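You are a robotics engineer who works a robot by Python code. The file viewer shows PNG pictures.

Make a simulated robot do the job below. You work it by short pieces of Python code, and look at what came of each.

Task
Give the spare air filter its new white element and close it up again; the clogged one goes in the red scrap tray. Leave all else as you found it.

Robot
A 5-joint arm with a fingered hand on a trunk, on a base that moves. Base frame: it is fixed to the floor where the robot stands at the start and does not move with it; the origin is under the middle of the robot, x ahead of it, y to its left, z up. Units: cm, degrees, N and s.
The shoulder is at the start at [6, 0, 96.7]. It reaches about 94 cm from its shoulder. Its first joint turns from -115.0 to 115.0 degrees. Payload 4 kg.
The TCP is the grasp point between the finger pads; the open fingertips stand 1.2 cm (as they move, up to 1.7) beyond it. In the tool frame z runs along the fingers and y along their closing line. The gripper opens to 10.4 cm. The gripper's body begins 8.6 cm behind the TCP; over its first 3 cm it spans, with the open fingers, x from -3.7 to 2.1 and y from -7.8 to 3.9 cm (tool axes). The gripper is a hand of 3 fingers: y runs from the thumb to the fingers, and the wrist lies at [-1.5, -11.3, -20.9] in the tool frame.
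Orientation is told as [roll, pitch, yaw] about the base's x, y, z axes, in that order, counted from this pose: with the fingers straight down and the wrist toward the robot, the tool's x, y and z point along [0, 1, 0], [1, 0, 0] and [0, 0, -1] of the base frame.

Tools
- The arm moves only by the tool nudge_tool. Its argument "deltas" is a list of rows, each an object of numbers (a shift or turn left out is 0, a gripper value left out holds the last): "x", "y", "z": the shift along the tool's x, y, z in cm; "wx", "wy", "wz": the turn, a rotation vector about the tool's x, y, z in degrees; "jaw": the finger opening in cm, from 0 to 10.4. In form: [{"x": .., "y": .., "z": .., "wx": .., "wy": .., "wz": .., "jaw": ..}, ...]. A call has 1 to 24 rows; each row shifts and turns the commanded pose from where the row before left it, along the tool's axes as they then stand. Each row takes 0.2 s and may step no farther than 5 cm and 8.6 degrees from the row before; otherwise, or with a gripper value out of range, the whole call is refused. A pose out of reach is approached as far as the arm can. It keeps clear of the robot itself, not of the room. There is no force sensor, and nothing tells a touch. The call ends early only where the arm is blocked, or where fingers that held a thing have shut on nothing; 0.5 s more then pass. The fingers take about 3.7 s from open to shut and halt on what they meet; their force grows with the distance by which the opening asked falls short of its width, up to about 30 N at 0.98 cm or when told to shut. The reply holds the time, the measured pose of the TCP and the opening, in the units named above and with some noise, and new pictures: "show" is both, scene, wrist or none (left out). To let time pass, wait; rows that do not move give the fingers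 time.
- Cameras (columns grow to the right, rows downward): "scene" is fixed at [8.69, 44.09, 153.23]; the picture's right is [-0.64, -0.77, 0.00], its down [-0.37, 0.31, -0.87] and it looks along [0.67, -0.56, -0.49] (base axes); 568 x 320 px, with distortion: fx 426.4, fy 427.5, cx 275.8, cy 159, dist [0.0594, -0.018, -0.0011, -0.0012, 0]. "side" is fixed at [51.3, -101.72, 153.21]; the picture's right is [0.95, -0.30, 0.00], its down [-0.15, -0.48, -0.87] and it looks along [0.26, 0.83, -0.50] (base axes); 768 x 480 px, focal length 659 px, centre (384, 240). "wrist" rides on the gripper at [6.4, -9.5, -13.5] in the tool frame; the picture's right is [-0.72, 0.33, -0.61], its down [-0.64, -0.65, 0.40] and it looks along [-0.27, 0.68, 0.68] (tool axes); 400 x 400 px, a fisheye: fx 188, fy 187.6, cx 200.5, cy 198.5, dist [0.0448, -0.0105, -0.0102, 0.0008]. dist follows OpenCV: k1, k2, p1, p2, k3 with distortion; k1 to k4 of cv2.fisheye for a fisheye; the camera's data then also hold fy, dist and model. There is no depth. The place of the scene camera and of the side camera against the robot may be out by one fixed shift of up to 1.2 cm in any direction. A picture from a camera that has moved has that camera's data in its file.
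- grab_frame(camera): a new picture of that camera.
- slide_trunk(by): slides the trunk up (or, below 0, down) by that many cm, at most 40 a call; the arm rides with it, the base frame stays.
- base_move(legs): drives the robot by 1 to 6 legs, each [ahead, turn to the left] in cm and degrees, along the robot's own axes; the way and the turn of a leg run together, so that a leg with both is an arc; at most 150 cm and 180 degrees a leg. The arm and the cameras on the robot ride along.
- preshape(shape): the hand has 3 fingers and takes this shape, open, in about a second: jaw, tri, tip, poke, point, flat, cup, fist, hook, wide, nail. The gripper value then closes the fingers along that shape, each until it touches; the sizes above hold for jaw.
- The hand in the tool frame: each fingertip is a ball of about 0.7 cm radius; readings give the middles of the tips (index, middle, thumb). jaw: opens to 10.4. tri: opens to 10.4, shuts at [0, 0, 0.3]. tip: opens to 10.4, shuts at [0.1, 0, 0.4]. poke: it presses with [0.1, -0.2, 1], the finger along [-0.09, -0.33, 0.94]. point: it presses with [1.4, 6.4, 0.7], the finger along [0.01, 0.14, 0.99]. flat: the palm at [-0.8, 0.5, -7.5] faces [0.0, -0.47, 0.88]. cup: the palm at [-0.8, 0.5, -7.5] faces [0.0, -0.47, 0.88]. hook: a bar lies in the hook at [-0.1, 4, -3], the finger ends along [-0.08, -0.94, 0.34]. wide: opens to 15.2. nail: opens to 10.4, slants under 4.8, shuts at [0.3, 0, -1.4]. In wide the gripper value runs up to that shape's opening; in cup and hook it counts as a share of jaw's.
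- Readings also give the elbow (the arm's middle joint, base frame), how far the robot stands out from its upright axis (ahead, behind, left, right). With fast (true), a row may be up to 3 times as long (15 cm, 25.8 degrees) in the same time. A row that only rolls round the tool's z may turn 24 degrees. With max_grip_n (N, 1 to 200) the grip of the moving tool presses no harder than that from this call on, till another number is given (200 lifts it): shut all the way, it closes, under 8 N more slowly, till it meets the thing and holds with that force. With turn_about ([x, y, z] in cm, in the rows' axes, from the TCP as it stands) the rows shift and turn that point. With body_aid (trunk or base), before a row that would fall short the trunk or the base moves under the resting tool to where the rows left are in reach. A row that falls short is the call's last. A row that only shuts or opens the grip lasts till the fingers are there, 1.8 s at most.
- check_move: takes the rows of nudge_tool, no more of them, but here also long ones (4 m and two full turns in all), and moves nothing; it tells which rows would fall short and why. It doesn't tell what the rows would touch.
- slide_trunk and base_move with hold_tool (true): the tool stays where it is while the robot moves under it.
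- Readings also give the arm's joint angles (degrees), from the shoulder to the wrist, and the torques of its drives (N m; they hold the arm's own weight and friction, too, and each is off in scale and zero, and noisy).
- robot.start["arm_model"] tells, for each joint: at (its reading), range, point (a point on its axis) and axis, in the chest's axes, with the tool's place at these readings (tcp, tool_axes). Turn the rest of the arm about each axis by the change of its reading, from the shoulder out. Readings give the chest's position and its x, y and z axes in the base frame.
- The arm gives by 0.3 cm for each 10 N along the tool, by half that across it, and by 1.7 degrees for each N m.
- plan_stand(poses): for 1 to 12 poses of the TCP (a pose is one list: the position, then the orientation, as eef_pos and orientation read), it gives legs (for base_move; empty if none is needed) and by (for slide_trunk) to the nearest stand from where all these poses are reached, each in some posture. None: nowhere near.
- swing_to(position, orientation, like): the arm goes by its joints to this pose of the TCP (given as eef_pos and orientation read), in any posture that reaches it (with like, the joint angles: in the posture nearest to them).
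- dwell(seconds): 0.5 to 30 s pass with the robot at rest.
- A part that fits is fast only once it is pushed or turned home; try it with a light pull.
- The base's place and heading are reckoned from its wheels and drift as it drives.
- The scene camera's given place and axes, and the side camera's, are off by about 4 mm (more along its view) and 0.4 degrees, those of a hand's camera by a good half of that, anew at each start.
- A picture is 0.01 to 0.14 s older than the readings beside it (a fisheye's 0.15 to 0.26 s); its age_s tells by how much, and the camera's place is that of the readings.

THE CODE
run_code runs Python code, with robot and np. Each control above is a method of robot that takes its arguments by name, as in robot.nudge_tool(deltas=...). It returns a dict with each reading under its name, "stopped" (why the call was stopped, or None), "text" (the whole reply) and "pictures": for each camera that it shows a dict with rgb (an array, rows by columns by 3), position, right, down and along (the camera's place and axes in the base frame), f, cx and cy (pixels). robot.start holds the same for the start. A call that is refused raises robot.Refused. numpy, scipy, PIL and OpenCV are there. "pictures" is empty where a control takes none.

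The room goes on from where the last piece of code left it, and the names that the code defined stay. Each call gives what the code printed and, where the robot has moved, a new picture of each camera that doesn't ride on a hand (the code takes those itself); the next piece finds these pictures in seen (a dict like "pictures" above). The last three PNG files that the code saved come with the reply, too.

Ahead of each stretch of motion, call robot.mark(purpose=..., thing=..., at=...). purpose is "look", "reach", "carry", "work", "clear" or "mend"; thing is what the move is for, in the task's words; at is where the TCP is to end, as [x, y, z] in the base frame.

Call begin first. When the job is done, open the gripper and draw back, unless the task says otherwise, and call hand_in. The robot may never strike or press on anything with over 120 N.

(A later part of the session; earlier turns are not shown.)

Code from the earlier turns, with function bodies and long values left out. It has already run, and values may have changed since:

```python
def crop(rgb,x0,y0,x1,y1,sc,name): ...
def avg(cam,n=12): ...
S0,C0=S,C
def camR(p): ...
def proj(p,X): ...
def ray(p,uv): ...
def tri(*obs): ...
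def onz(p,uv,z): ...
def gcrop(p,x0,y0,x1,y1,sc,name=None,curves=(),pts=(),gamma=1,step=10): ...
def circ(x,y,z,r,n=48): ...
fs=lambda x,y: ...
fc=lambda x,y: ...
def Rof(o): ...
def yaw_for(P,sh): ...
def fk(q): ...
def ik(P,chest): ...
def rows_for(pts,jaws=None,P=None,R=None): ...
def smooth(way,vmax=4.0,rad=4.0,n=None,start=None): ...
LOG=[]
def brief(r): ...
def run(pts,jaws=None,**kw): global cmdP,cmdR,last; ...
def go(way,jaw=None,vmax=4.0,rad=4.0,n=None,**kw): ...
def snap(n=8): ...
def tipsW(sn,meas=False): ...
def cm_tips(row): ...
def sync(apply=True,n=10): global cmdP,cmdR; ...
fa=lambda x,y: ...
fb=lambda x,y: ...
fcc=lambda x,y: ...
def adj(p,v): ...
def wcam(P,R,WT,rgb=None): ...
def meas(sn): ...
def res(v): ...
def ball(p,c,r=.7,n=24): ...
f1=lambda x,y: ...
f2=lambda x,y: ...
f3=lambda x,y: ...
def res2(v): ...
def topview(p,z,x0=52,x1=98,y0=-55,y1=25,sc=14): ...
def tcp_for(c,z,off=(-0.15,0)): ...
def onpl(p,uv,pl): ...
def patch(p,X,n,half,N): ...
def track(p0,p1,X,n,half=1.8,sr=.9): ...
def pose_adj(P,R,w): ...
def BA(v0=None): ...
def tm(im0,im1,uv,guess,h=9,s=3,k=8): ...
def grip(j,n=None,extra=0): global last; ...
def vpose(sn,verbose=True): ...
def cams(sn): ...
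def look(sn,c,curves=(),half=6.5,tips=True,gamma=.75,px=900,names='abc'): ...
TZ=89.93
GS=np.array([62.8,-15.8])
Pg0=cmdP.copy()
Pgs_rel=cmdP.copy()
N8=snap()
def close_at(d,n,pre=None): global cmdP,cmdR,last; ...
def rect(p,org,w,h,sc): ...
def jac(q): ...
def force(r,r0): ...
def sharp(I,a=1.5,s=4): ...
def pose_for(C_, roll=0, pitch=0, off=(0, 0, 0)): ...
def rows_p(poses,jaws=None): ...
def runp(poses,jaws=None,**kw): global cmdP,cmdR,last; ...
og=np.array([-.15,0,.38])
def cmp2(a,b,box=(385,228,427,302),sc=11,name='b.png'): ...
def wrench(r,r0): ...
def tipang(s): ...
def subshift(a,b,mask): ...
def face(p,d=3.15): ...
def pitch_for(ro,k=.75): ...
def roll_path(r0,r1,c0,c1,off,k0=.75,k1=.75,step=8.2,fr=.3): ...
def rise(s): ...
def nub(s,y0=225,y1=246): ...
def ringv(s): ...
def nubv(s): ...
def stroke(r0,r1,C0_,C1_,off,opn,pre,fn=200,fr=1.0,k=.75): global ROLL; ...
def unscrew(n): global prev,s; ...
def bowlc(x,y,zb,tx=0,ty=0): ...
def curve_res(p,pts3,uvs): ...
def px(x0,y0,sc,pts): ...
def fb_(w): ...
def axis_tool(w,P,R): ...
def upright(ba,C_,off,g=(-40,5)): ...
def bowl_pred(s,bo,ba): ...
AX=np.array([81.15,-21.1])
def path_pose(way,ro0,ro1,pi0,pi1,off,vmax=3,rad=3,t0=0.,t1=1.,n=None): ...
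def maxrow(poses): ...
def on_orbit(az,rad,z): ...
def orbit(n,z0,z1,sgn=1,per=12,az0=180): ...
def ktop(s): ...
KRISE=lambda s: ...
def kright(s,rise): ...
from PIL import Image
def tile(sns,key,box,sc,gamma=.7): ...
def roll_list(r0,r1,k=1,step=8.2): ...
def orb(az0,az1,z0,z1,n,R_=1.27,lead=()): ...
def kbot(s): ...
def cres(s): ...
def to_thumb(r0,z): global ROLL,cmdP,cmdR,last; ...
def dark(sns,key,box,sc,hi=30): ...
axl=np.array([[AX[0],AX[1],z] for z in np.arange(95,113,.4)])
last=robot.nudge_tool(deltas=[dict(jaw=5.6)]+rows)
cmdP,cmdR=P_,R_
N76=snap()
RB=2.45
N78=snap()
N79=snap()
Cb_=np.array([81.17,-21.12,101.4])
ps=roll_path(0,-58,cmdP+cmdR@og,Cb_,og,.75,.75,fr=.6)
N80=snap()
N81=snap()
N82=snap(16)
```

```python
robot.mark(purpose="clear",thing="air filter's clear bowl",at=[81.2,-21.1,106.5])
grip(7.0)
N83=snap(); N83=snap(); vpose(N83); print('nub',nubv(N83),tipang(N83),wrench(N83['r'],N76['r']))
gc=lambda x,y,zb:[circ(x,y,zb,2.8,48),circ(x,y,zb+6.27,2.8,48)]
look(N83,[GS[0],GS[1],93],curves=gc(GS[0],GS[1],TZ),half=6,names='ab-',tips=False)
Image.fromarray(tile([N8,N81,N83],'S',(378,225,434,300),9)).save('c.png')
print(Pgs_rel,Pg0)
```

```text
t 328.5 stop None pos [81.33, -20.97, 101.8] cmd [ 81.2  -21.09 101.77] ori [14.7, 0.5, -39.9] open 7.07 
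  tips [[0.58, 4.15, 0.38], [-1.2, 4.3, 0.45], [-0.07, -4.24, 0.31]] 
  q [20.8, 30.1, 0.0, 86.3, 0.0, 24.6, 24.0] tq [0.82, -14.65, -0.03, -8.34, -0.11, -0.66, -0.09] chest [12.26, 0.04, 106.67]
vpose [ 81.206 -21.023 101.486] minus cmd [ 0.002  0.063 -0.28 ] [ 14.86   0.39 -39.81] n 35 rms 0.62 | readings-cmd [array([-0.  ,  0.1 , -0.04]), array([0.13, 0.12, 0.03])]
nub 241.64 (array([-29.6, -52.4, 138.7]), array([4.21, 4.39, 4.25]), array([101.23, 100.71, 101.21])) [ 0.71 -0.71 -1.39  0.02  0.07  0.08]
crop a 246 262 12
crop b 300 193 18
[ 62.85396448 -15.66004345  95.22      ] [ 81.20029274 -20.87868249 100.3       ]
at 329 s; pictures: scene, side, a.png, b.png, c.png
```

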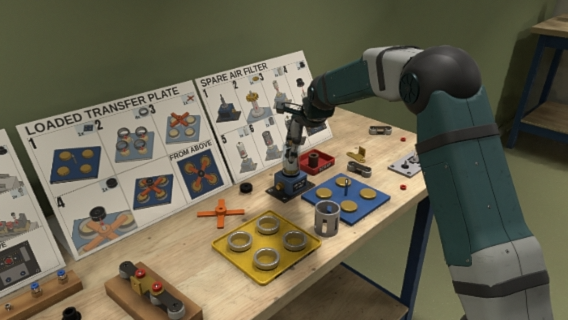

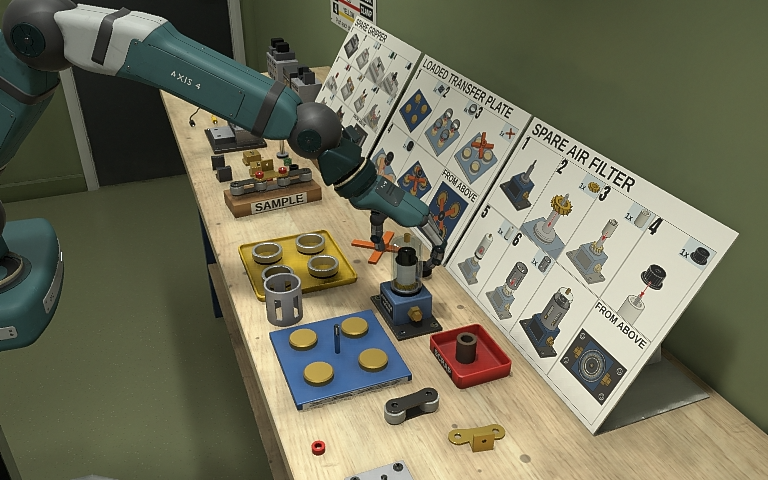

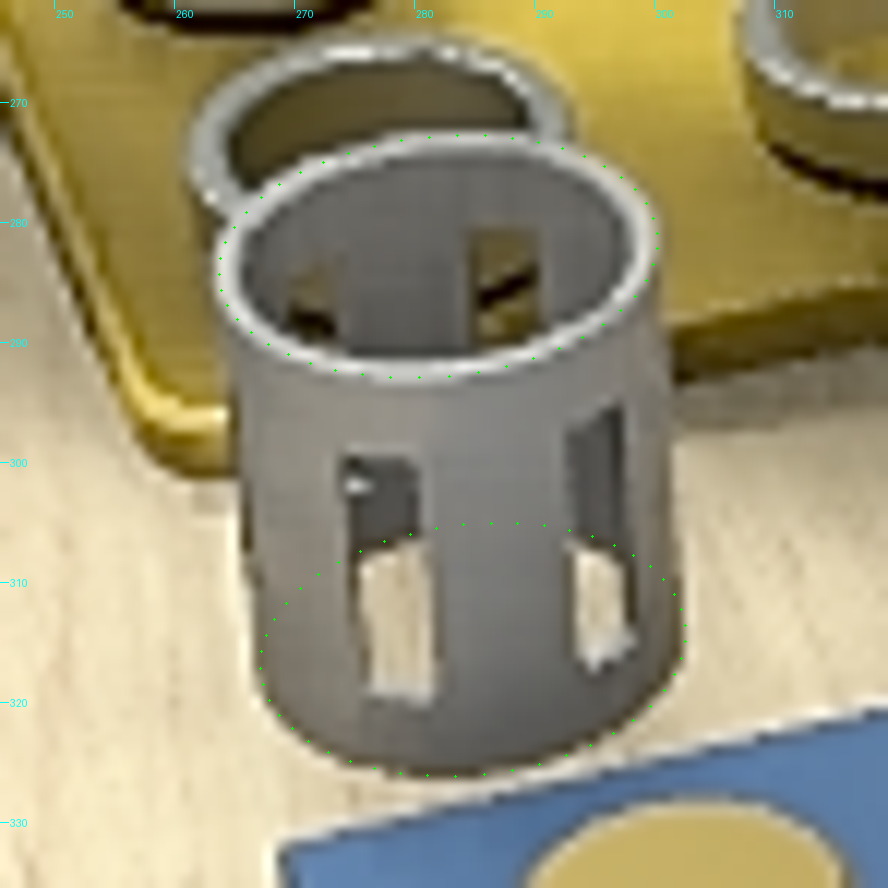

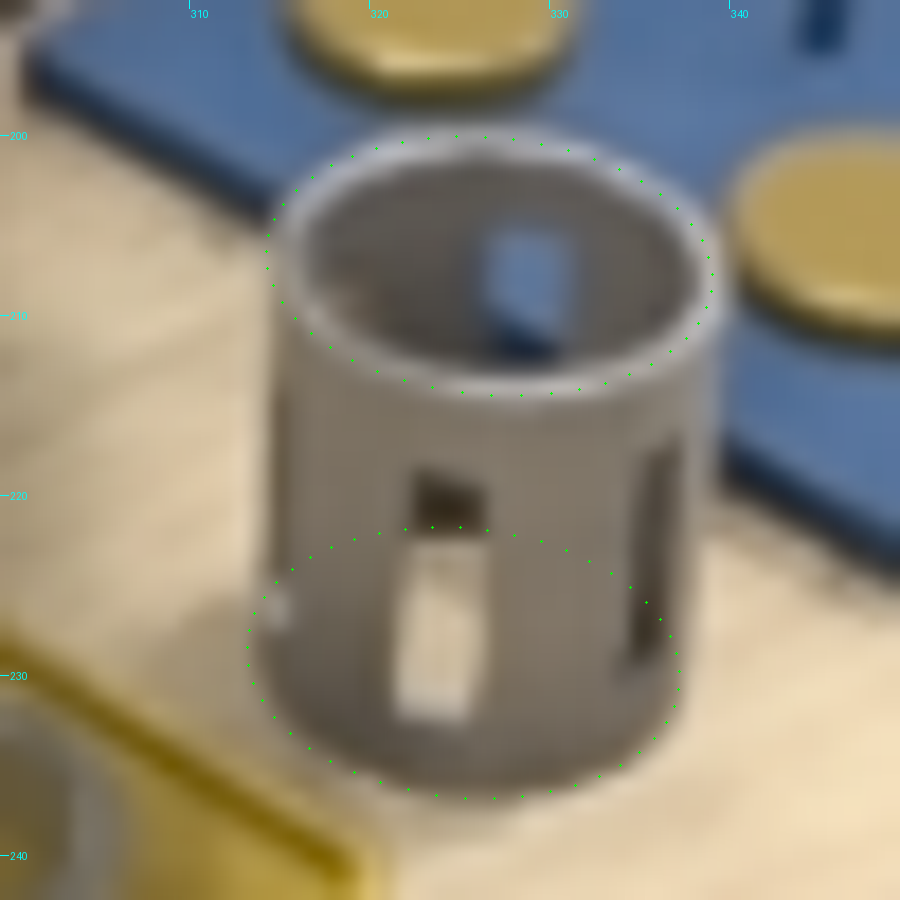

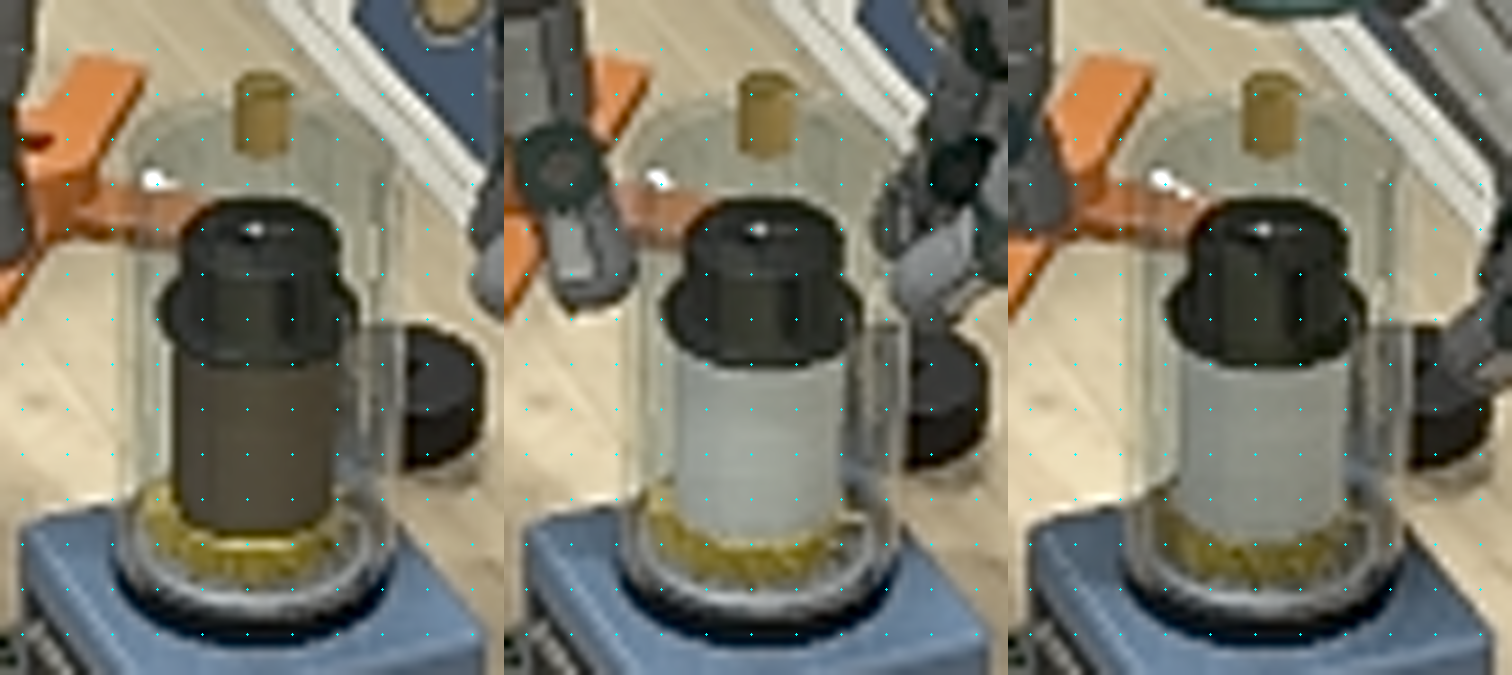

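```python
sync(True,6)
Pg=np.array([62.93,-15.67,95.5])
z3=np.zeros(3)
ps=path_pose([[cmdP[0],cmdP[1],108.2],[Pg[0],Pg[1],105.5],Pg],24,0,pitch_for(24),0,z3,vmax=2.7,rad=[2.2,5],t0=0.05,t1=.5); print(maxrow(ps))
# clearance of the fingertips to the bowl and guard
tp=np.array([[.6,4.7,.4],[-1.1,4.7,.4],[0,-4.7,.3]])
def clr(T,c,r,top):
    d=np.hypot(*(T[:,:2]-c).T)-r; h=T[:,2]-top; return np.where(d>0,np.hypot(d,np.maximum(h,0)),h).min()-.7
print([round(min(clr(P+tp@R.T,AX,2.3,103.2),clr(P+tp@R.T,AX,.45,104.6),clr(P+tp@R.T,np.array(GS),2.8,96.2)),1) for P,R in ps])
robot.mark(purpose="reach",thing="air filter's bowl guard",at=[float(x) for x in Pg])
runp(ps,[8.0]*(len(ps)-2)+[7.4,7.0]); ROLL=0
N84=snap(); N84=snap(); vpose(N84)
look(N84,[GS[0],GS[1],94],curves=gc(GS[0],GS[1],TZ),half=7)
```

```text
sync [ 81.273 -21.013 101.783] was [ 81.204 -21.086 101.766] [ 14.791   0.609 -39.824] was yaw -39.849 rms 0.092 36
(15, np.float64(2.55), np.float64(3.68))
[np.float64(1.7), np.float64(1.8), np.float64(3.2), np.float64(3.0), np.float64(1.9), np.float64(2.3), np.float64(3.5), np.float64(5.2), np.float64(7.4), np.float64(7.9), np.float64(6.0), np.float64(3.8), np.float64(1.7), np.float64(1.1), np.float64(1.1)]
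t 332.0 stop None pos [62.84, -15.7, 95.41] cmd [ 62.93 -15.67  95.5 ] ori [-0.2, -0.1, -20.8] open 6.56 
  tips [[0.62, 3.99, 0.52], [-1.07, 4.07, 0.39], [0.04, -3.99, 0.23]] 
  q [21.3, 8.8, 0.0, 127.9, 0.0, 6.3, -0.4] tq [0.85, -8.94, 0.13, -6.99, -0.11, -0.65, -0.09] chest [12.24, 0.04, 106.67]
vpose [ 62.788 -15.735  95.284] minus cmd [-0.142 -0.065 -0.216] [ -0.21  -0.05 -20.92] n 29 rms 0.58 | readings-cmd [array([-0.12,  0.01,  0.01]), array([-0.09, -0.03, -0.09])]
crop a 239 250 10
crop b 297 185 15
crop c 114 168 6
at 332 s; pictures: scene, side, a.png, b.png, c.png
```

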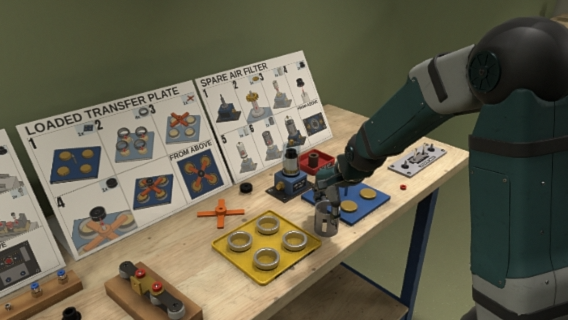

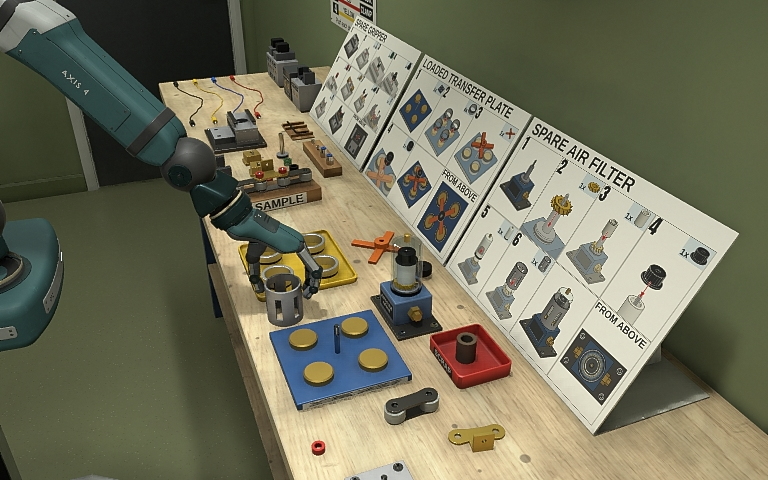

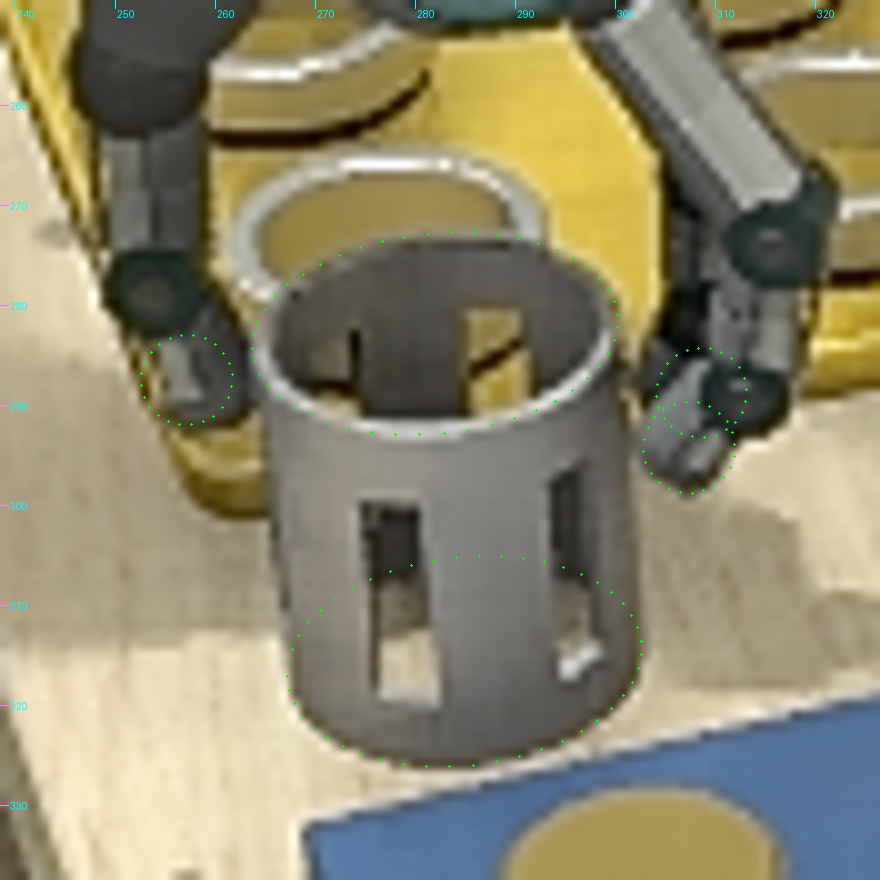

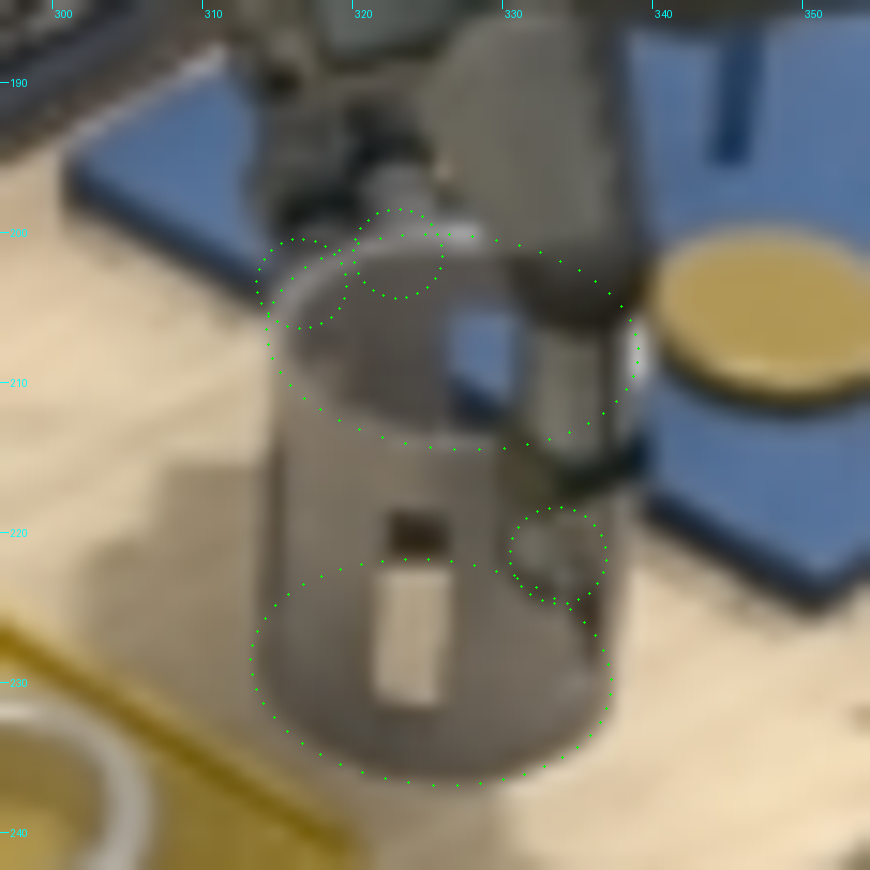

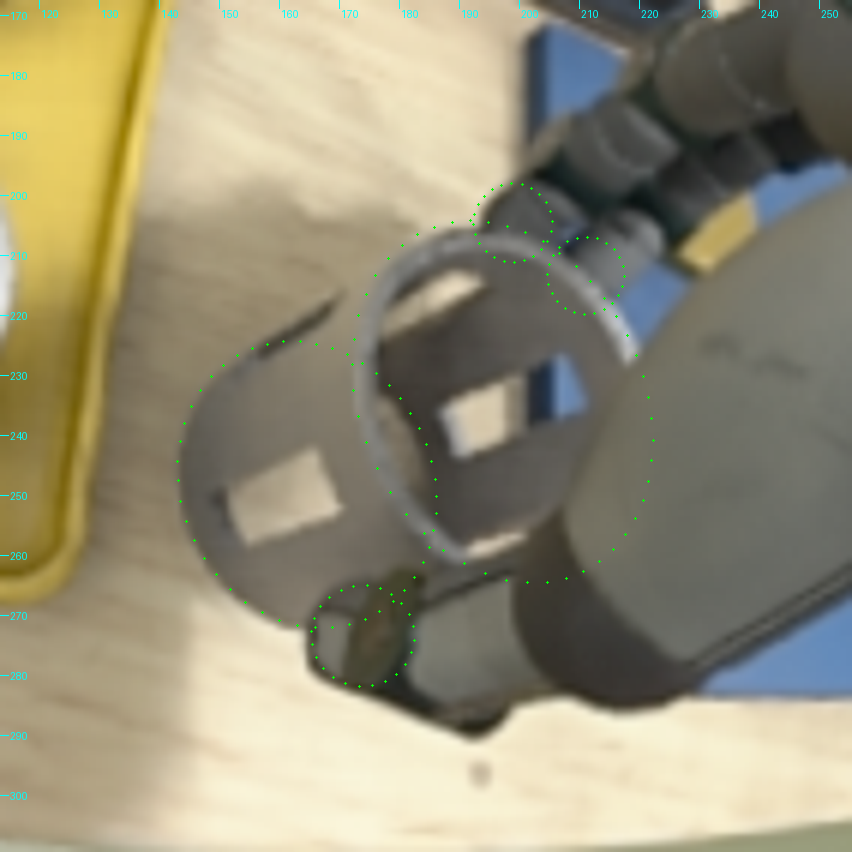

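```python
close_at([.06,.04,0],12,pre=6.1)
N85=snap(); N85=snap(); vpose(N85)
if 5.0<last['opening']<5.8:
    gt=N85['vR'].T@(np.array([GS[0],GS[1],TZ])-N85['vP']); print(gt)
    robot.mark(purpose="carry",thing="air filter's bowl guard",at=[81.27,-20.97,100.5])
    go([[cmdP[0],cmdP[1],112.2],[81.27,-20.97,112.2],[81.27,-20.97,109.6]],vmax=2.9,rad=[8,2.0])
    N86=snap(); N86=snap(); vpose(N86); g_=N86['vP']+N86['vR']@gt; print(g_)
    look(N86,[AX[0],AX[1],105],curves=gc(*g_)+[axl,circ(AX[0],AX[1],103.2,2.3,48)],half=7,tips=False)
```

```text
t 333.5 stop None pos [62.9, -15.56, 95.54] cmd [ 62.99 -15.63  95.5 ] ori [-0.2, -0.1, -20.8] open 5.07 
  tips [[0.48, 3.3, 0.37], [-1.11, 3.34, 0.45], [0.03, -3.17, 0.36]] 
  q [21.1, 8.8, 0.0, 127.8, 0.0, 6.3, -0.3] tq [0.8, -8.66, -0.21, -7.15, -0.1, -0.81, -0.07] chest [12.25, 0.04, 106.67]
vpose [ 62.824 -15.658  95.189] minus cmd [-0.166 -0.028 -0.311] [ -0.14  -0.12 -20.87] n 29 rms 0.69 | readings-cmd [array([-0.06, -0.02, -0.13]), array([-0.09,  0.07,  0.04])]
[-0.1280599   0.01725998  5.25954791]
t 336.7 stop None pos [81.2, -21.03, 109.71] cmd [ 81.27 -20.97 109.6 ] ori [0.0, 0.1, -19.6] open 4.98 
  tips [[0.48, 3.3, 0.37], [-1.1, 3.37, 0.32], [0.0, -3.23, 0.26]] 
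  q [19.7, 28.8, 0.0, 73.5, 0.0, 40.7, 0.0] tq [1.1, -15.55, 0.06, -8.75, -0.09, -0.86, -0.08] chest [12.26, 0.03, 106.67]
vpose [ 81.035 -20.938 110.003] minus cmd [-0.235  0.032  0.403] [ -0.01   0.14 -19.68] n 45 rms 0.51 | readings-cmd [array([-0.07, -0.02,  0.08]), array([-0.07, -0.06,  0.11])]
[ 80.99551802 -21.06097605 104.74391246]
crop a 359 184 9
crop b 263 111 16
crop c 108 186 7
at 337 s; pictures: scene, side, a.png, b.png, c.png
```

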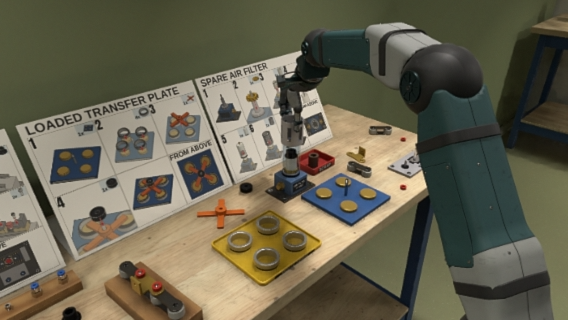

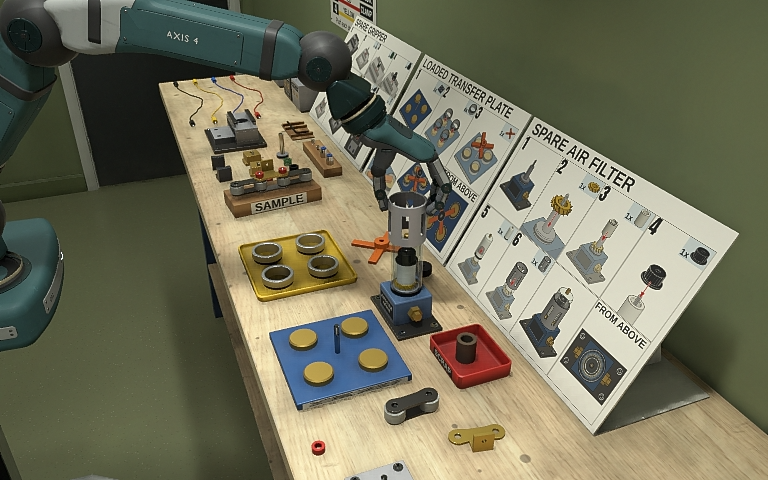

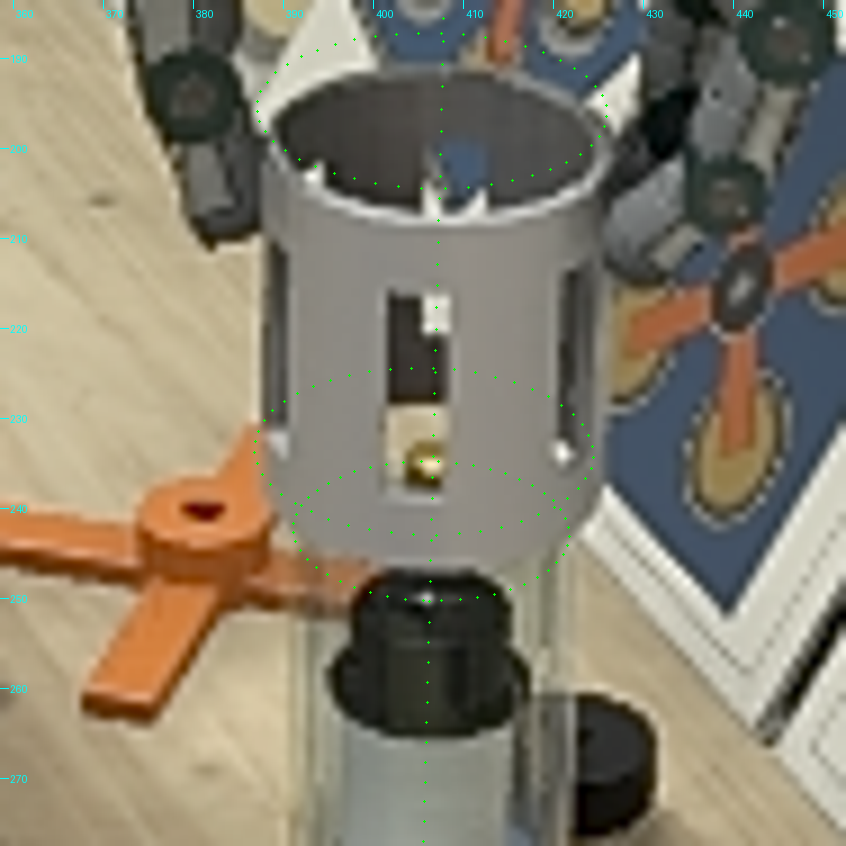

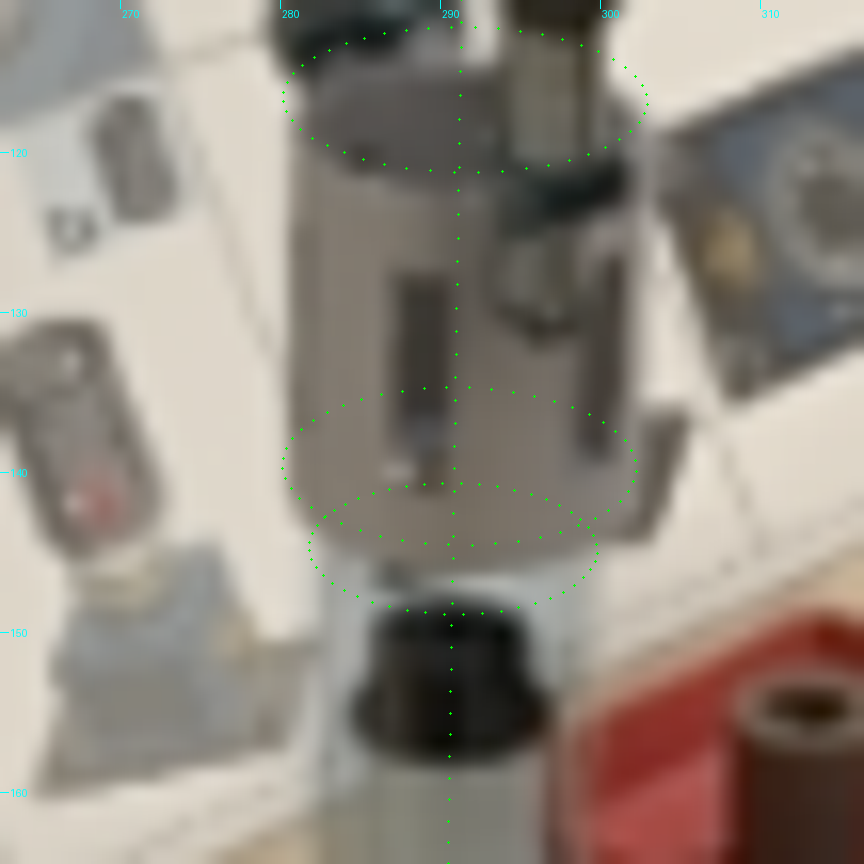

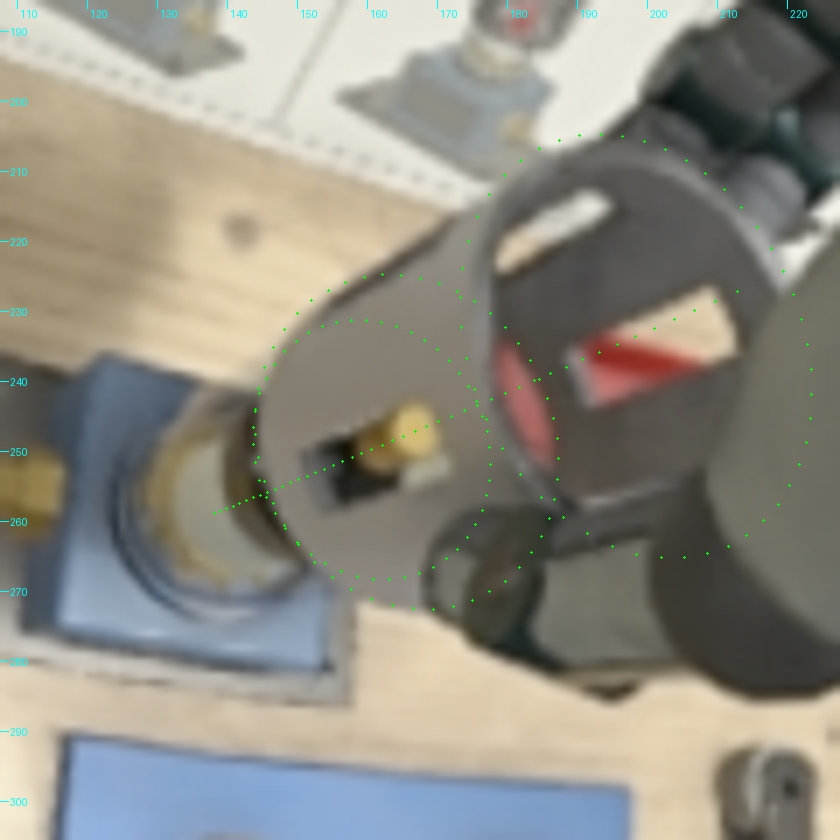

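```python
P=cmdP+[.08,.02,0]; P[2]=0
run([P+[-.02,0,109.45],P+[0,0,109.15],P+[0,0,108.8],P+[0,0,108.45],P+[0,0,108.1]])
N87=snap(); N87=snap(); vpose(N87); g_=N87['vP']+N87['vR']@gt; print(g_,wrench(N87['r'],N86['r']))
look(N87,[AX[0],AX[1],104],curves=gc(AX[0],AX[1],cmdP[2]-5.57)+[axl],half=7,tips=False)
```

```text
t 337.9 stop None pos [81.28, -21.08, 108.04] cmd [ 81.35 -20.95 108.1 ] ori [0.0, 0.1, -19.6] open 4.99 
  tips [[0.48, 3.3, 0.37], [-1.1, 3.37, 0.32], [0.0, -3.23, 0.26]] 
  q [19.7, 29.4, 0.0, 75.2, 0.0, 38.4, 0.0] tq [0.86, -15.59, -0.08, -8.83, -0.1, -0.94, -0.09] chest [12.26, 0.04, 106.67]
vpose [ 81.246 -21.02  108.049] minus cmd [-0.104 -0.07  -0.051] [  0.01  -0.05 -19.69] n 45 rms 0.49 | readings-cmd [array([-0.02, -0.01, -0.13]), array([-0.07, -0.13, -0.06])]
[ 81.22344106 -21.14756459 102.78981961] [ 0.41  0.19  0.03 -0.   -0.    0.03]
crop a 360 191 9
crop b 263 114 16
crop c 108 183 7
at 338 s; pictures: scene, side, a.png, b.png, c.png
```

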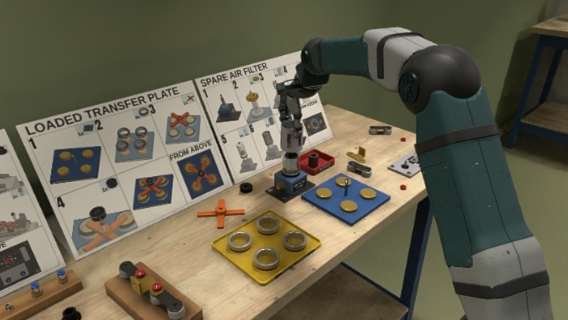

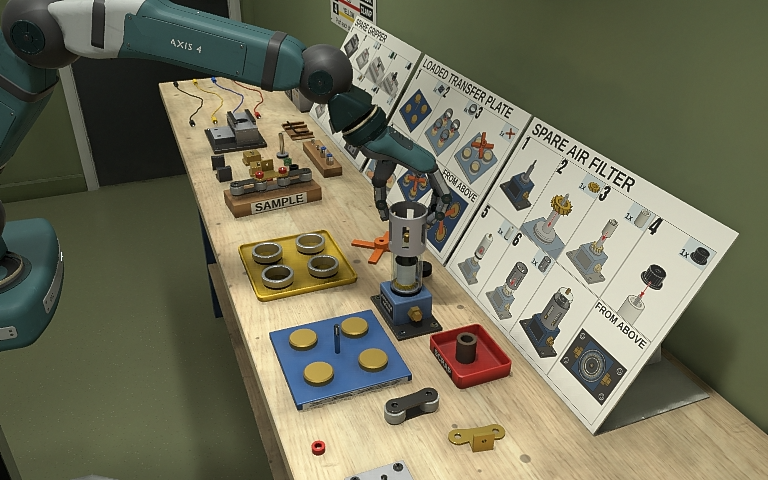

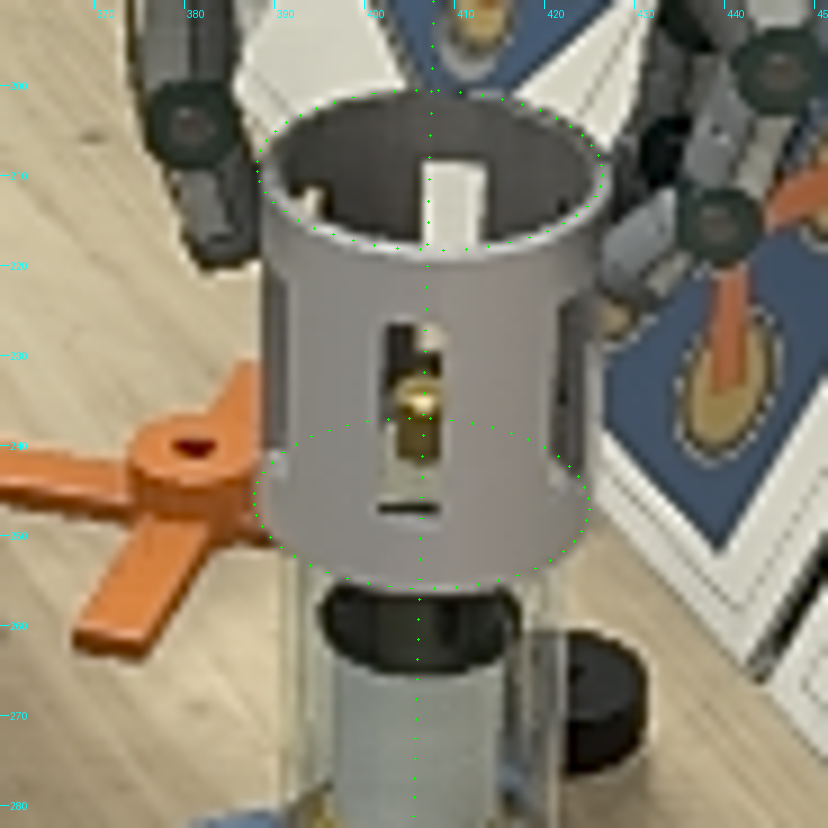

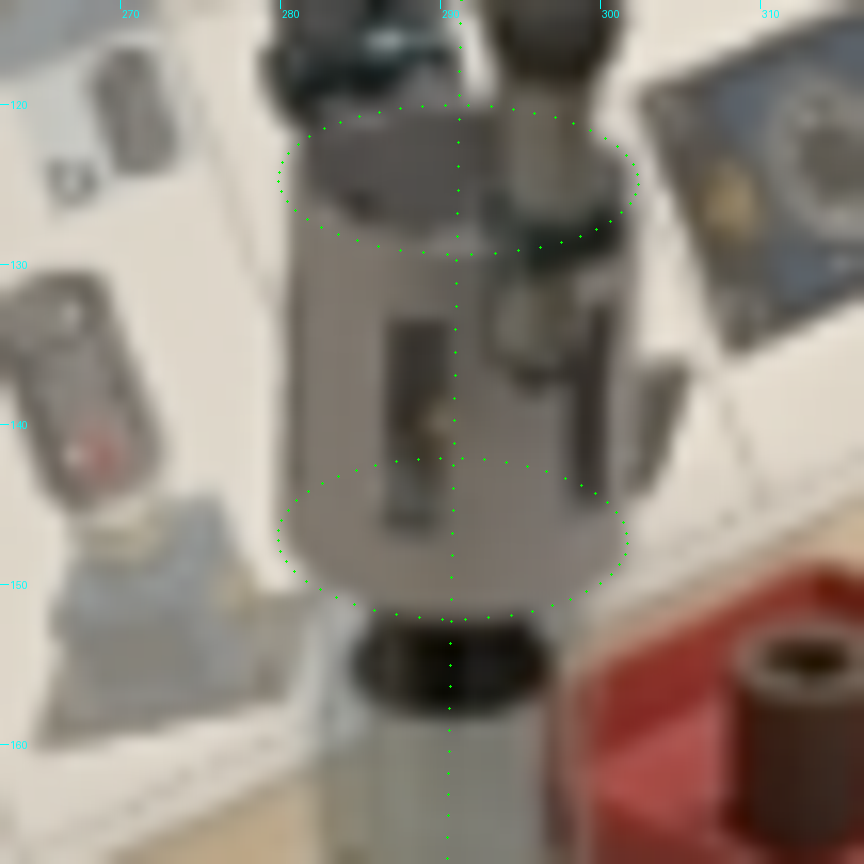

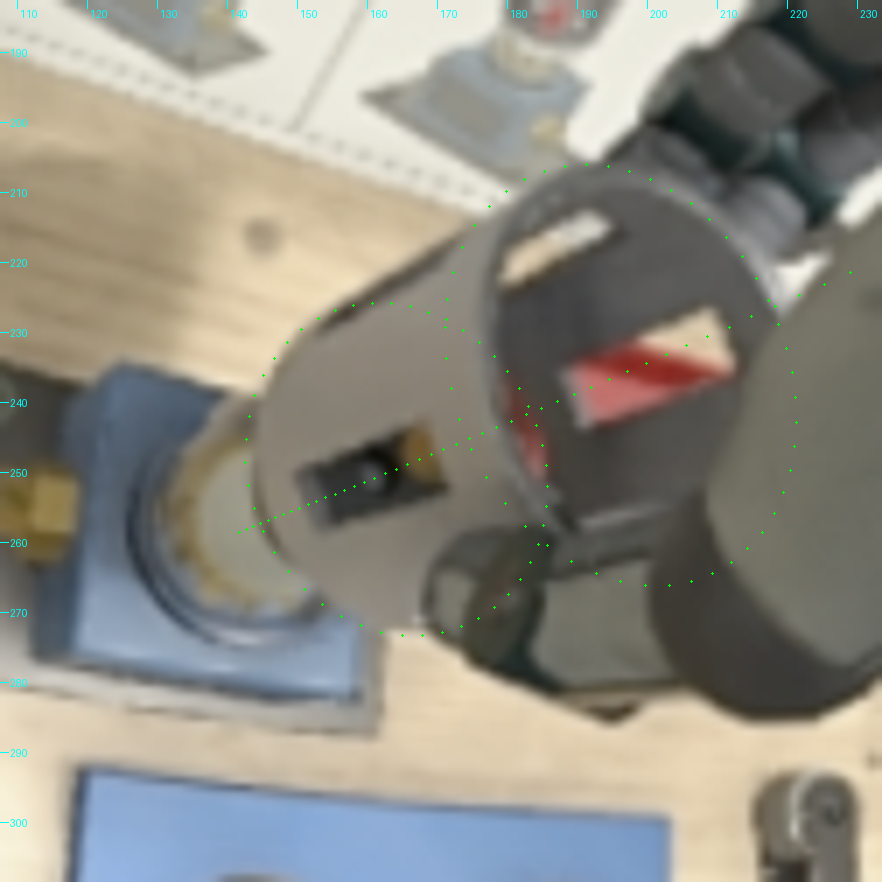

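```python
P=cmdP+[-.03,.01,0]; P[2]=0
run([P+[0,0,z] for z in (107.7,107.0,106.0,105.0,104.0,103.0,102.1,101.4,100.9,100.55,100.35,100.22)])
N88=snap(); N88=snap(16); vpose(N88); g_=N88['vP']+N88['vR']@gt; print(g_,wrench(N88['r'],N87['r']))
look(N88,[AX[0],AX[1],99],curves=gc(AX[0],AX[1],94.93),half=7,tips=False,names='-bc')
print(type(S0), list(S0.keys()) if isinstance(S0,dict) else S0.shape)
S0s={'S':S0} if 'rgb' in S0 else S0
Image.fromarray(tile([S0s,N88],'S',(376,225,436,305),11)).save('a.png')
```

```text
t 340.7 stop None pos [81.38, -20.91, 100.46] cmd [ 81.32 -20.94 100.22] ori [0.0, -0.2, -19.7] open 4.98 
  tips [[0.59, 3.14, 0.39], [-1.1, 3.37, 0.32], [0.0, -3.23, 0.26]] 
  q [19.7, 33.0, 0.0, 82.3, 0.0, 27.7, 0.0] tq [2.0, -12.9, -0.16, -6.41, -0.1, -0.52, -0.14] chest [12.14, 0.14, 106.61]
vpose [ 81.332 -20.93  100.156] minus cmd [ 0.012  0.01  -0.064] [  0.04  -0.15 -19.68] n 36 rms 0.64 | readings-cmd [array([0.1 , 0.04, 0.12]), array([0.06, 0.03, 0.24])]
[ 81.31969968 -21.05708096  94.89636322] [-0.63 -1.5  -4.51 -0.02 -0.05 -0.06]
crop b 264 133 17
crop c 116 170 6
<class 'dict'> ['position', 'right', 'down', 'along', 'f', 'cx', 'cy', 'age_s', 'rgb', 'sd']
at 341 s; pictures: scene, side, b.png, c.png, a.png
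```

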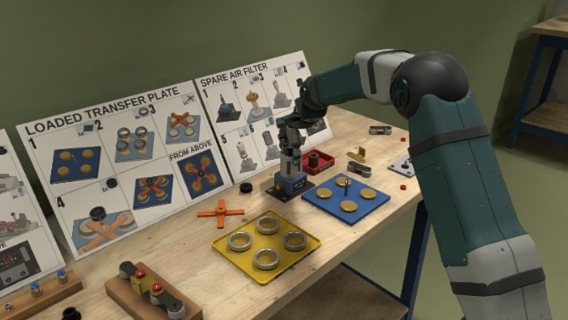

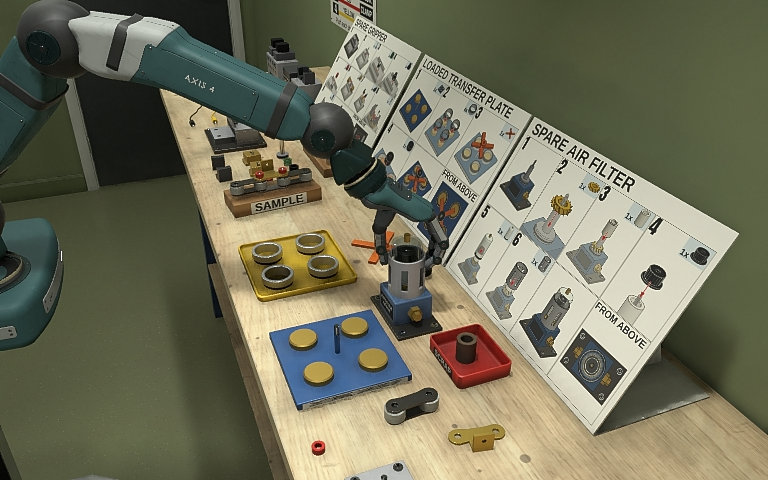

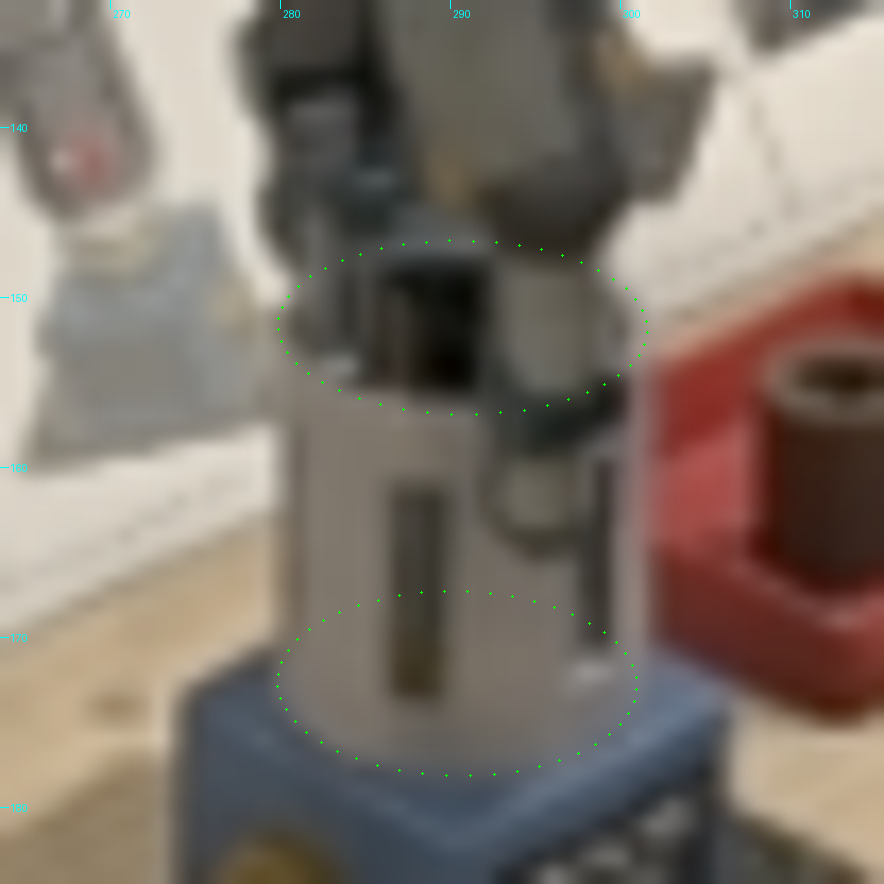

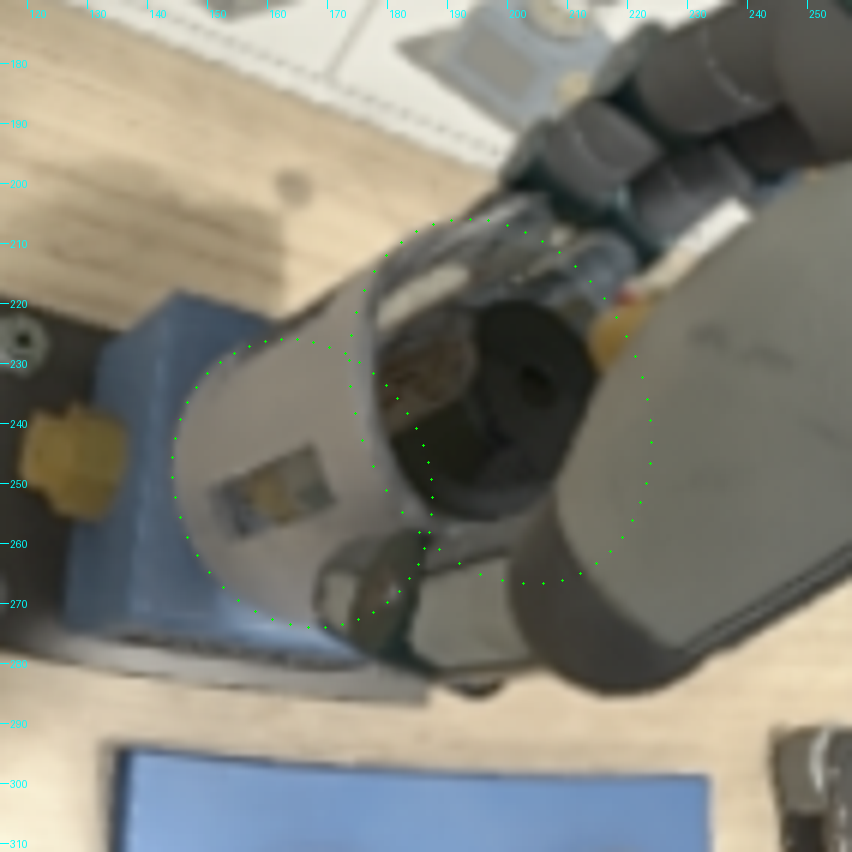

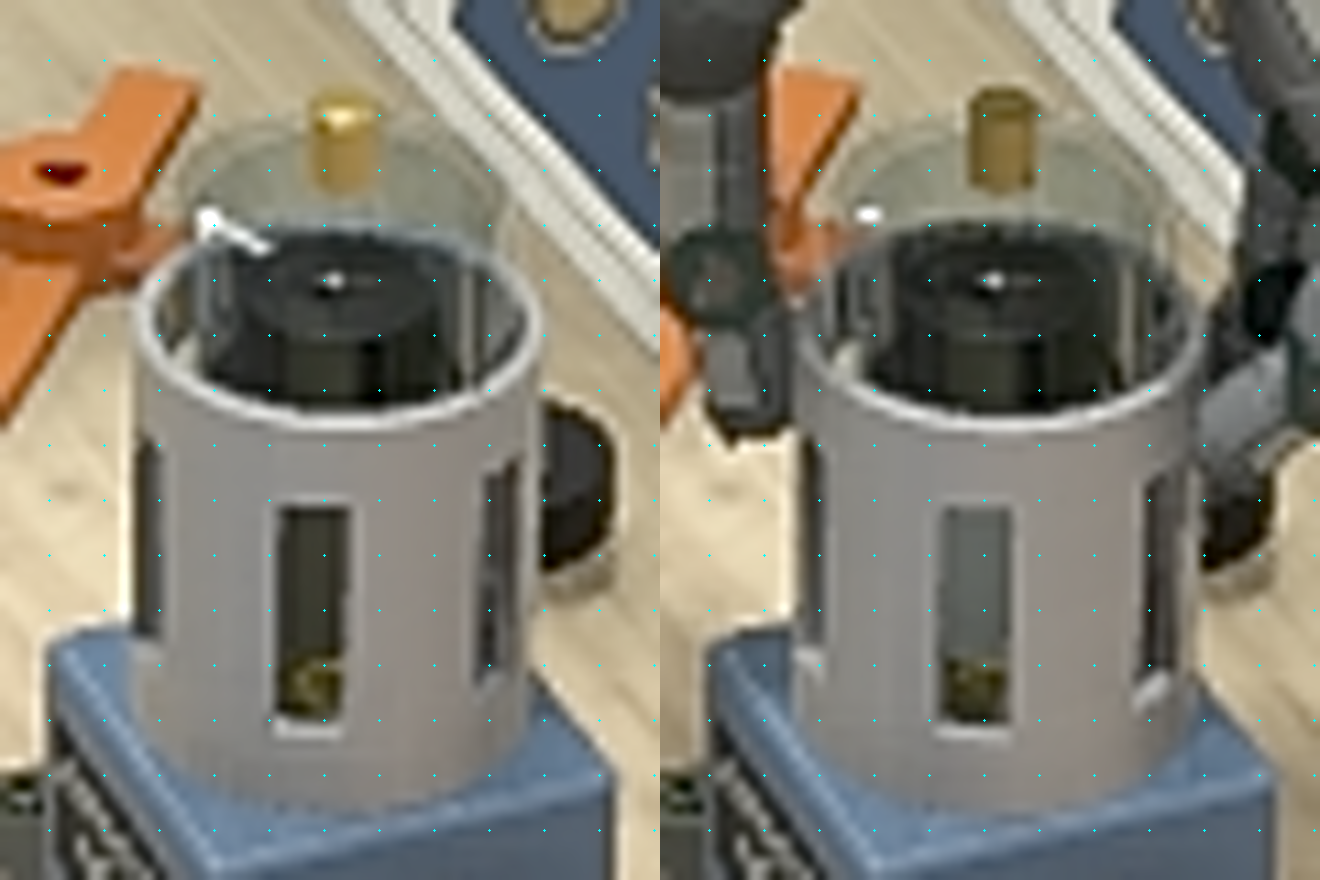

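```python
for P_,r in LOG[:12]: print(r['time_s'],P_.round(2),r['eef_pos'],r['opening'],r['joint torques'])
for nm in ['N1','N2','N3','N4','N5','N6','N7']:
    s=globals().get(nm)
    if isinstance(s,dict) and 'r' in s: print(nm,s['r']['time_s'],s['P'].round(2),s['r']['eef_pos'],s['r']['opening'],s['r']['joint torques'])
def prof(p): return p['rgb'][258:303,402:407].astype(float).mean((1,2)).round(0)
print(np.c_[np.arange(258,303),prof(S0),prof(N88['S'])].T)
gcrop(S0,440,110,745,440,4,'a.png')
```

```text
7.0 [ 80.2 -21.  108.5] [80.24, -21.3, 108.4] 8.11 [0.45, -15.25, -0.14, -8.52, -0.06, -0.74, -0.02]
8.9 [ 81.2  -20.88 100.3 ] [81.11, -20.82, 100.16] 8.11 [0.72, -15.98, -0.08, -8.05, -0.08, -0.76, -0.09]
10.9 [ 81.2  -20.88 100.3 ] [81.08, -20.78, 100.16] 5.06 [0.61, -15.27, -0.08, -8.45, -0.14, -0.64, -0.07]
12.6 [ 81.2  -20.88 103.3 ] [81.23, -20.82, 103.27] 4.99 [0.42, -15.95, -0.05, -9.01, -0.12, -0.72, -0.05]
16.6 [ 62.85 -15.66  96.  ] [62.73, -15.75, 95.99] 4.97 [0.16, -8.96, -0.41, -7.13, -0.05, -0.83, 0.0]
17.6 [ 62.85 -15.66  95.22] [62.93, -15.58, 95.23] 4.97 [1.22, -8.61, -0.01, -7.0, -0.13, -0.87, -0.09]
18.6 [ 62.85 -15.66  95.22] [62.91, -15.6, 95.26] 7.33 [0.82, -8.43, -0.05, -6.93, -0.11, -0.69, -0.04]
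22.0 [ 81.18 -21.   102.  ] [81.27, -20.94, 102.08] 7.32 [0.6, -15.56, -0.28, -8.04, -0.11, -0.76, -0.04]
25.6 [ 81.14 -21.04 103.49] [81.21, -20.93, 103.02] 4.09 [2.05, -23.79, -0.09, -14.39, -0.09, -2.48, 0.01]
27.3 [ 81.15 -20.98 100.9 ] [81.3, -20.93, 100.94] 5.6 [0.38, -15.83, -0.03, -7.9, -0.11, -0.77, -0.07]
28.8 [ 81.15 -20.98 100.9 ] [81.33, -20.95, 100.94] 3.77 [1.4, -15.27, -0.25, -7.8, -0.11, -0.06, -0.11]
30.3 [ 81.17 -20.95 102.8 ] [81.15, -20.92, 101.55] 3.41 [0.27, -32.52, -0.22, -18.99, -0.14, -3.99, 0.18]
N2 7.0 [ 80.42 -21.13 108.51] [80.24, -21.3, 108.4] 8.11 [0.45, -15.25, -0.14, -8.52, -0.06, -0.74, -0.02]
N3 8.9 [ 81.2  -20.88 100.3 ] [81.11, -20.82, 100.16] 8.11 [0.72, -15.98, -0.08, -8.05, -0.08, -0.76, -0.09]
N4 10.9 [ 81.2  -20.88 100.3 ] [81.08, -20.78, 100.16] 5.06 [0.61, -15.27, -0.08, -8.45, -0.14, -0.64, -0.07]
N5 12.6 [ 81.2  -20.88 103.3 ] [81.23, -20.82, 103.27] 4.99 [0.42, -15.95, -0.05, -9.01, -0.12, -0.72, -0.05]
N6 16.6 [ 62.85 -15.66  96.  ] [62.73, -15.75, 95.99] 4.97 [0.16, -8.96, -0.41, -7.13, -0.05, -0.83, 0.0]
N7 18.6 [ 62.85 -15.66  95.22] [62.91, -15.6, 95.26] 7.33 [0.82, -8.43, -0.05, -6.93, -0.11, -0.69, -0.04]
[[258. 259. 260. 261. 262. 263. 264. 265. 266. 267. 268. 269. 270. 271. 272. 273. 274. 275. 276. 277. 278. 279. 280. 281. 282. 283. 284. 285. 286. 287. 288. 289. 290. 291. 292. 293. 294. 295. 296.
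  297. 298. 299. 300. 301. 302.]
 [ 25.  25.  23.  15.  96. 205. 105. 113. 112. 112. 111. 113. 128.  21.  25.  27.  27.  27.  27.  26.  26.  26.  25.  25.  24.  23.  21.  45.  32.  31.  35.  25.  69. 155. 101. 105.  96.  94.  95.
   91.  89.  99.  99. 112.  97.]
 [ 25.  25.  24.  17.  47. 199. 112. 109. 111. 111. 111. 112. 120.  68.  61.  64.  64.  64.  64.  63.  62.  61.  60.  58.  57.  56.  55.  44.  29.  24.  25.  20.  32. 155. 113. 101.  99.  95.  96.
   94.  93.  98.  98. 112.  96.]]
at 341 s; pictures: a.png
```

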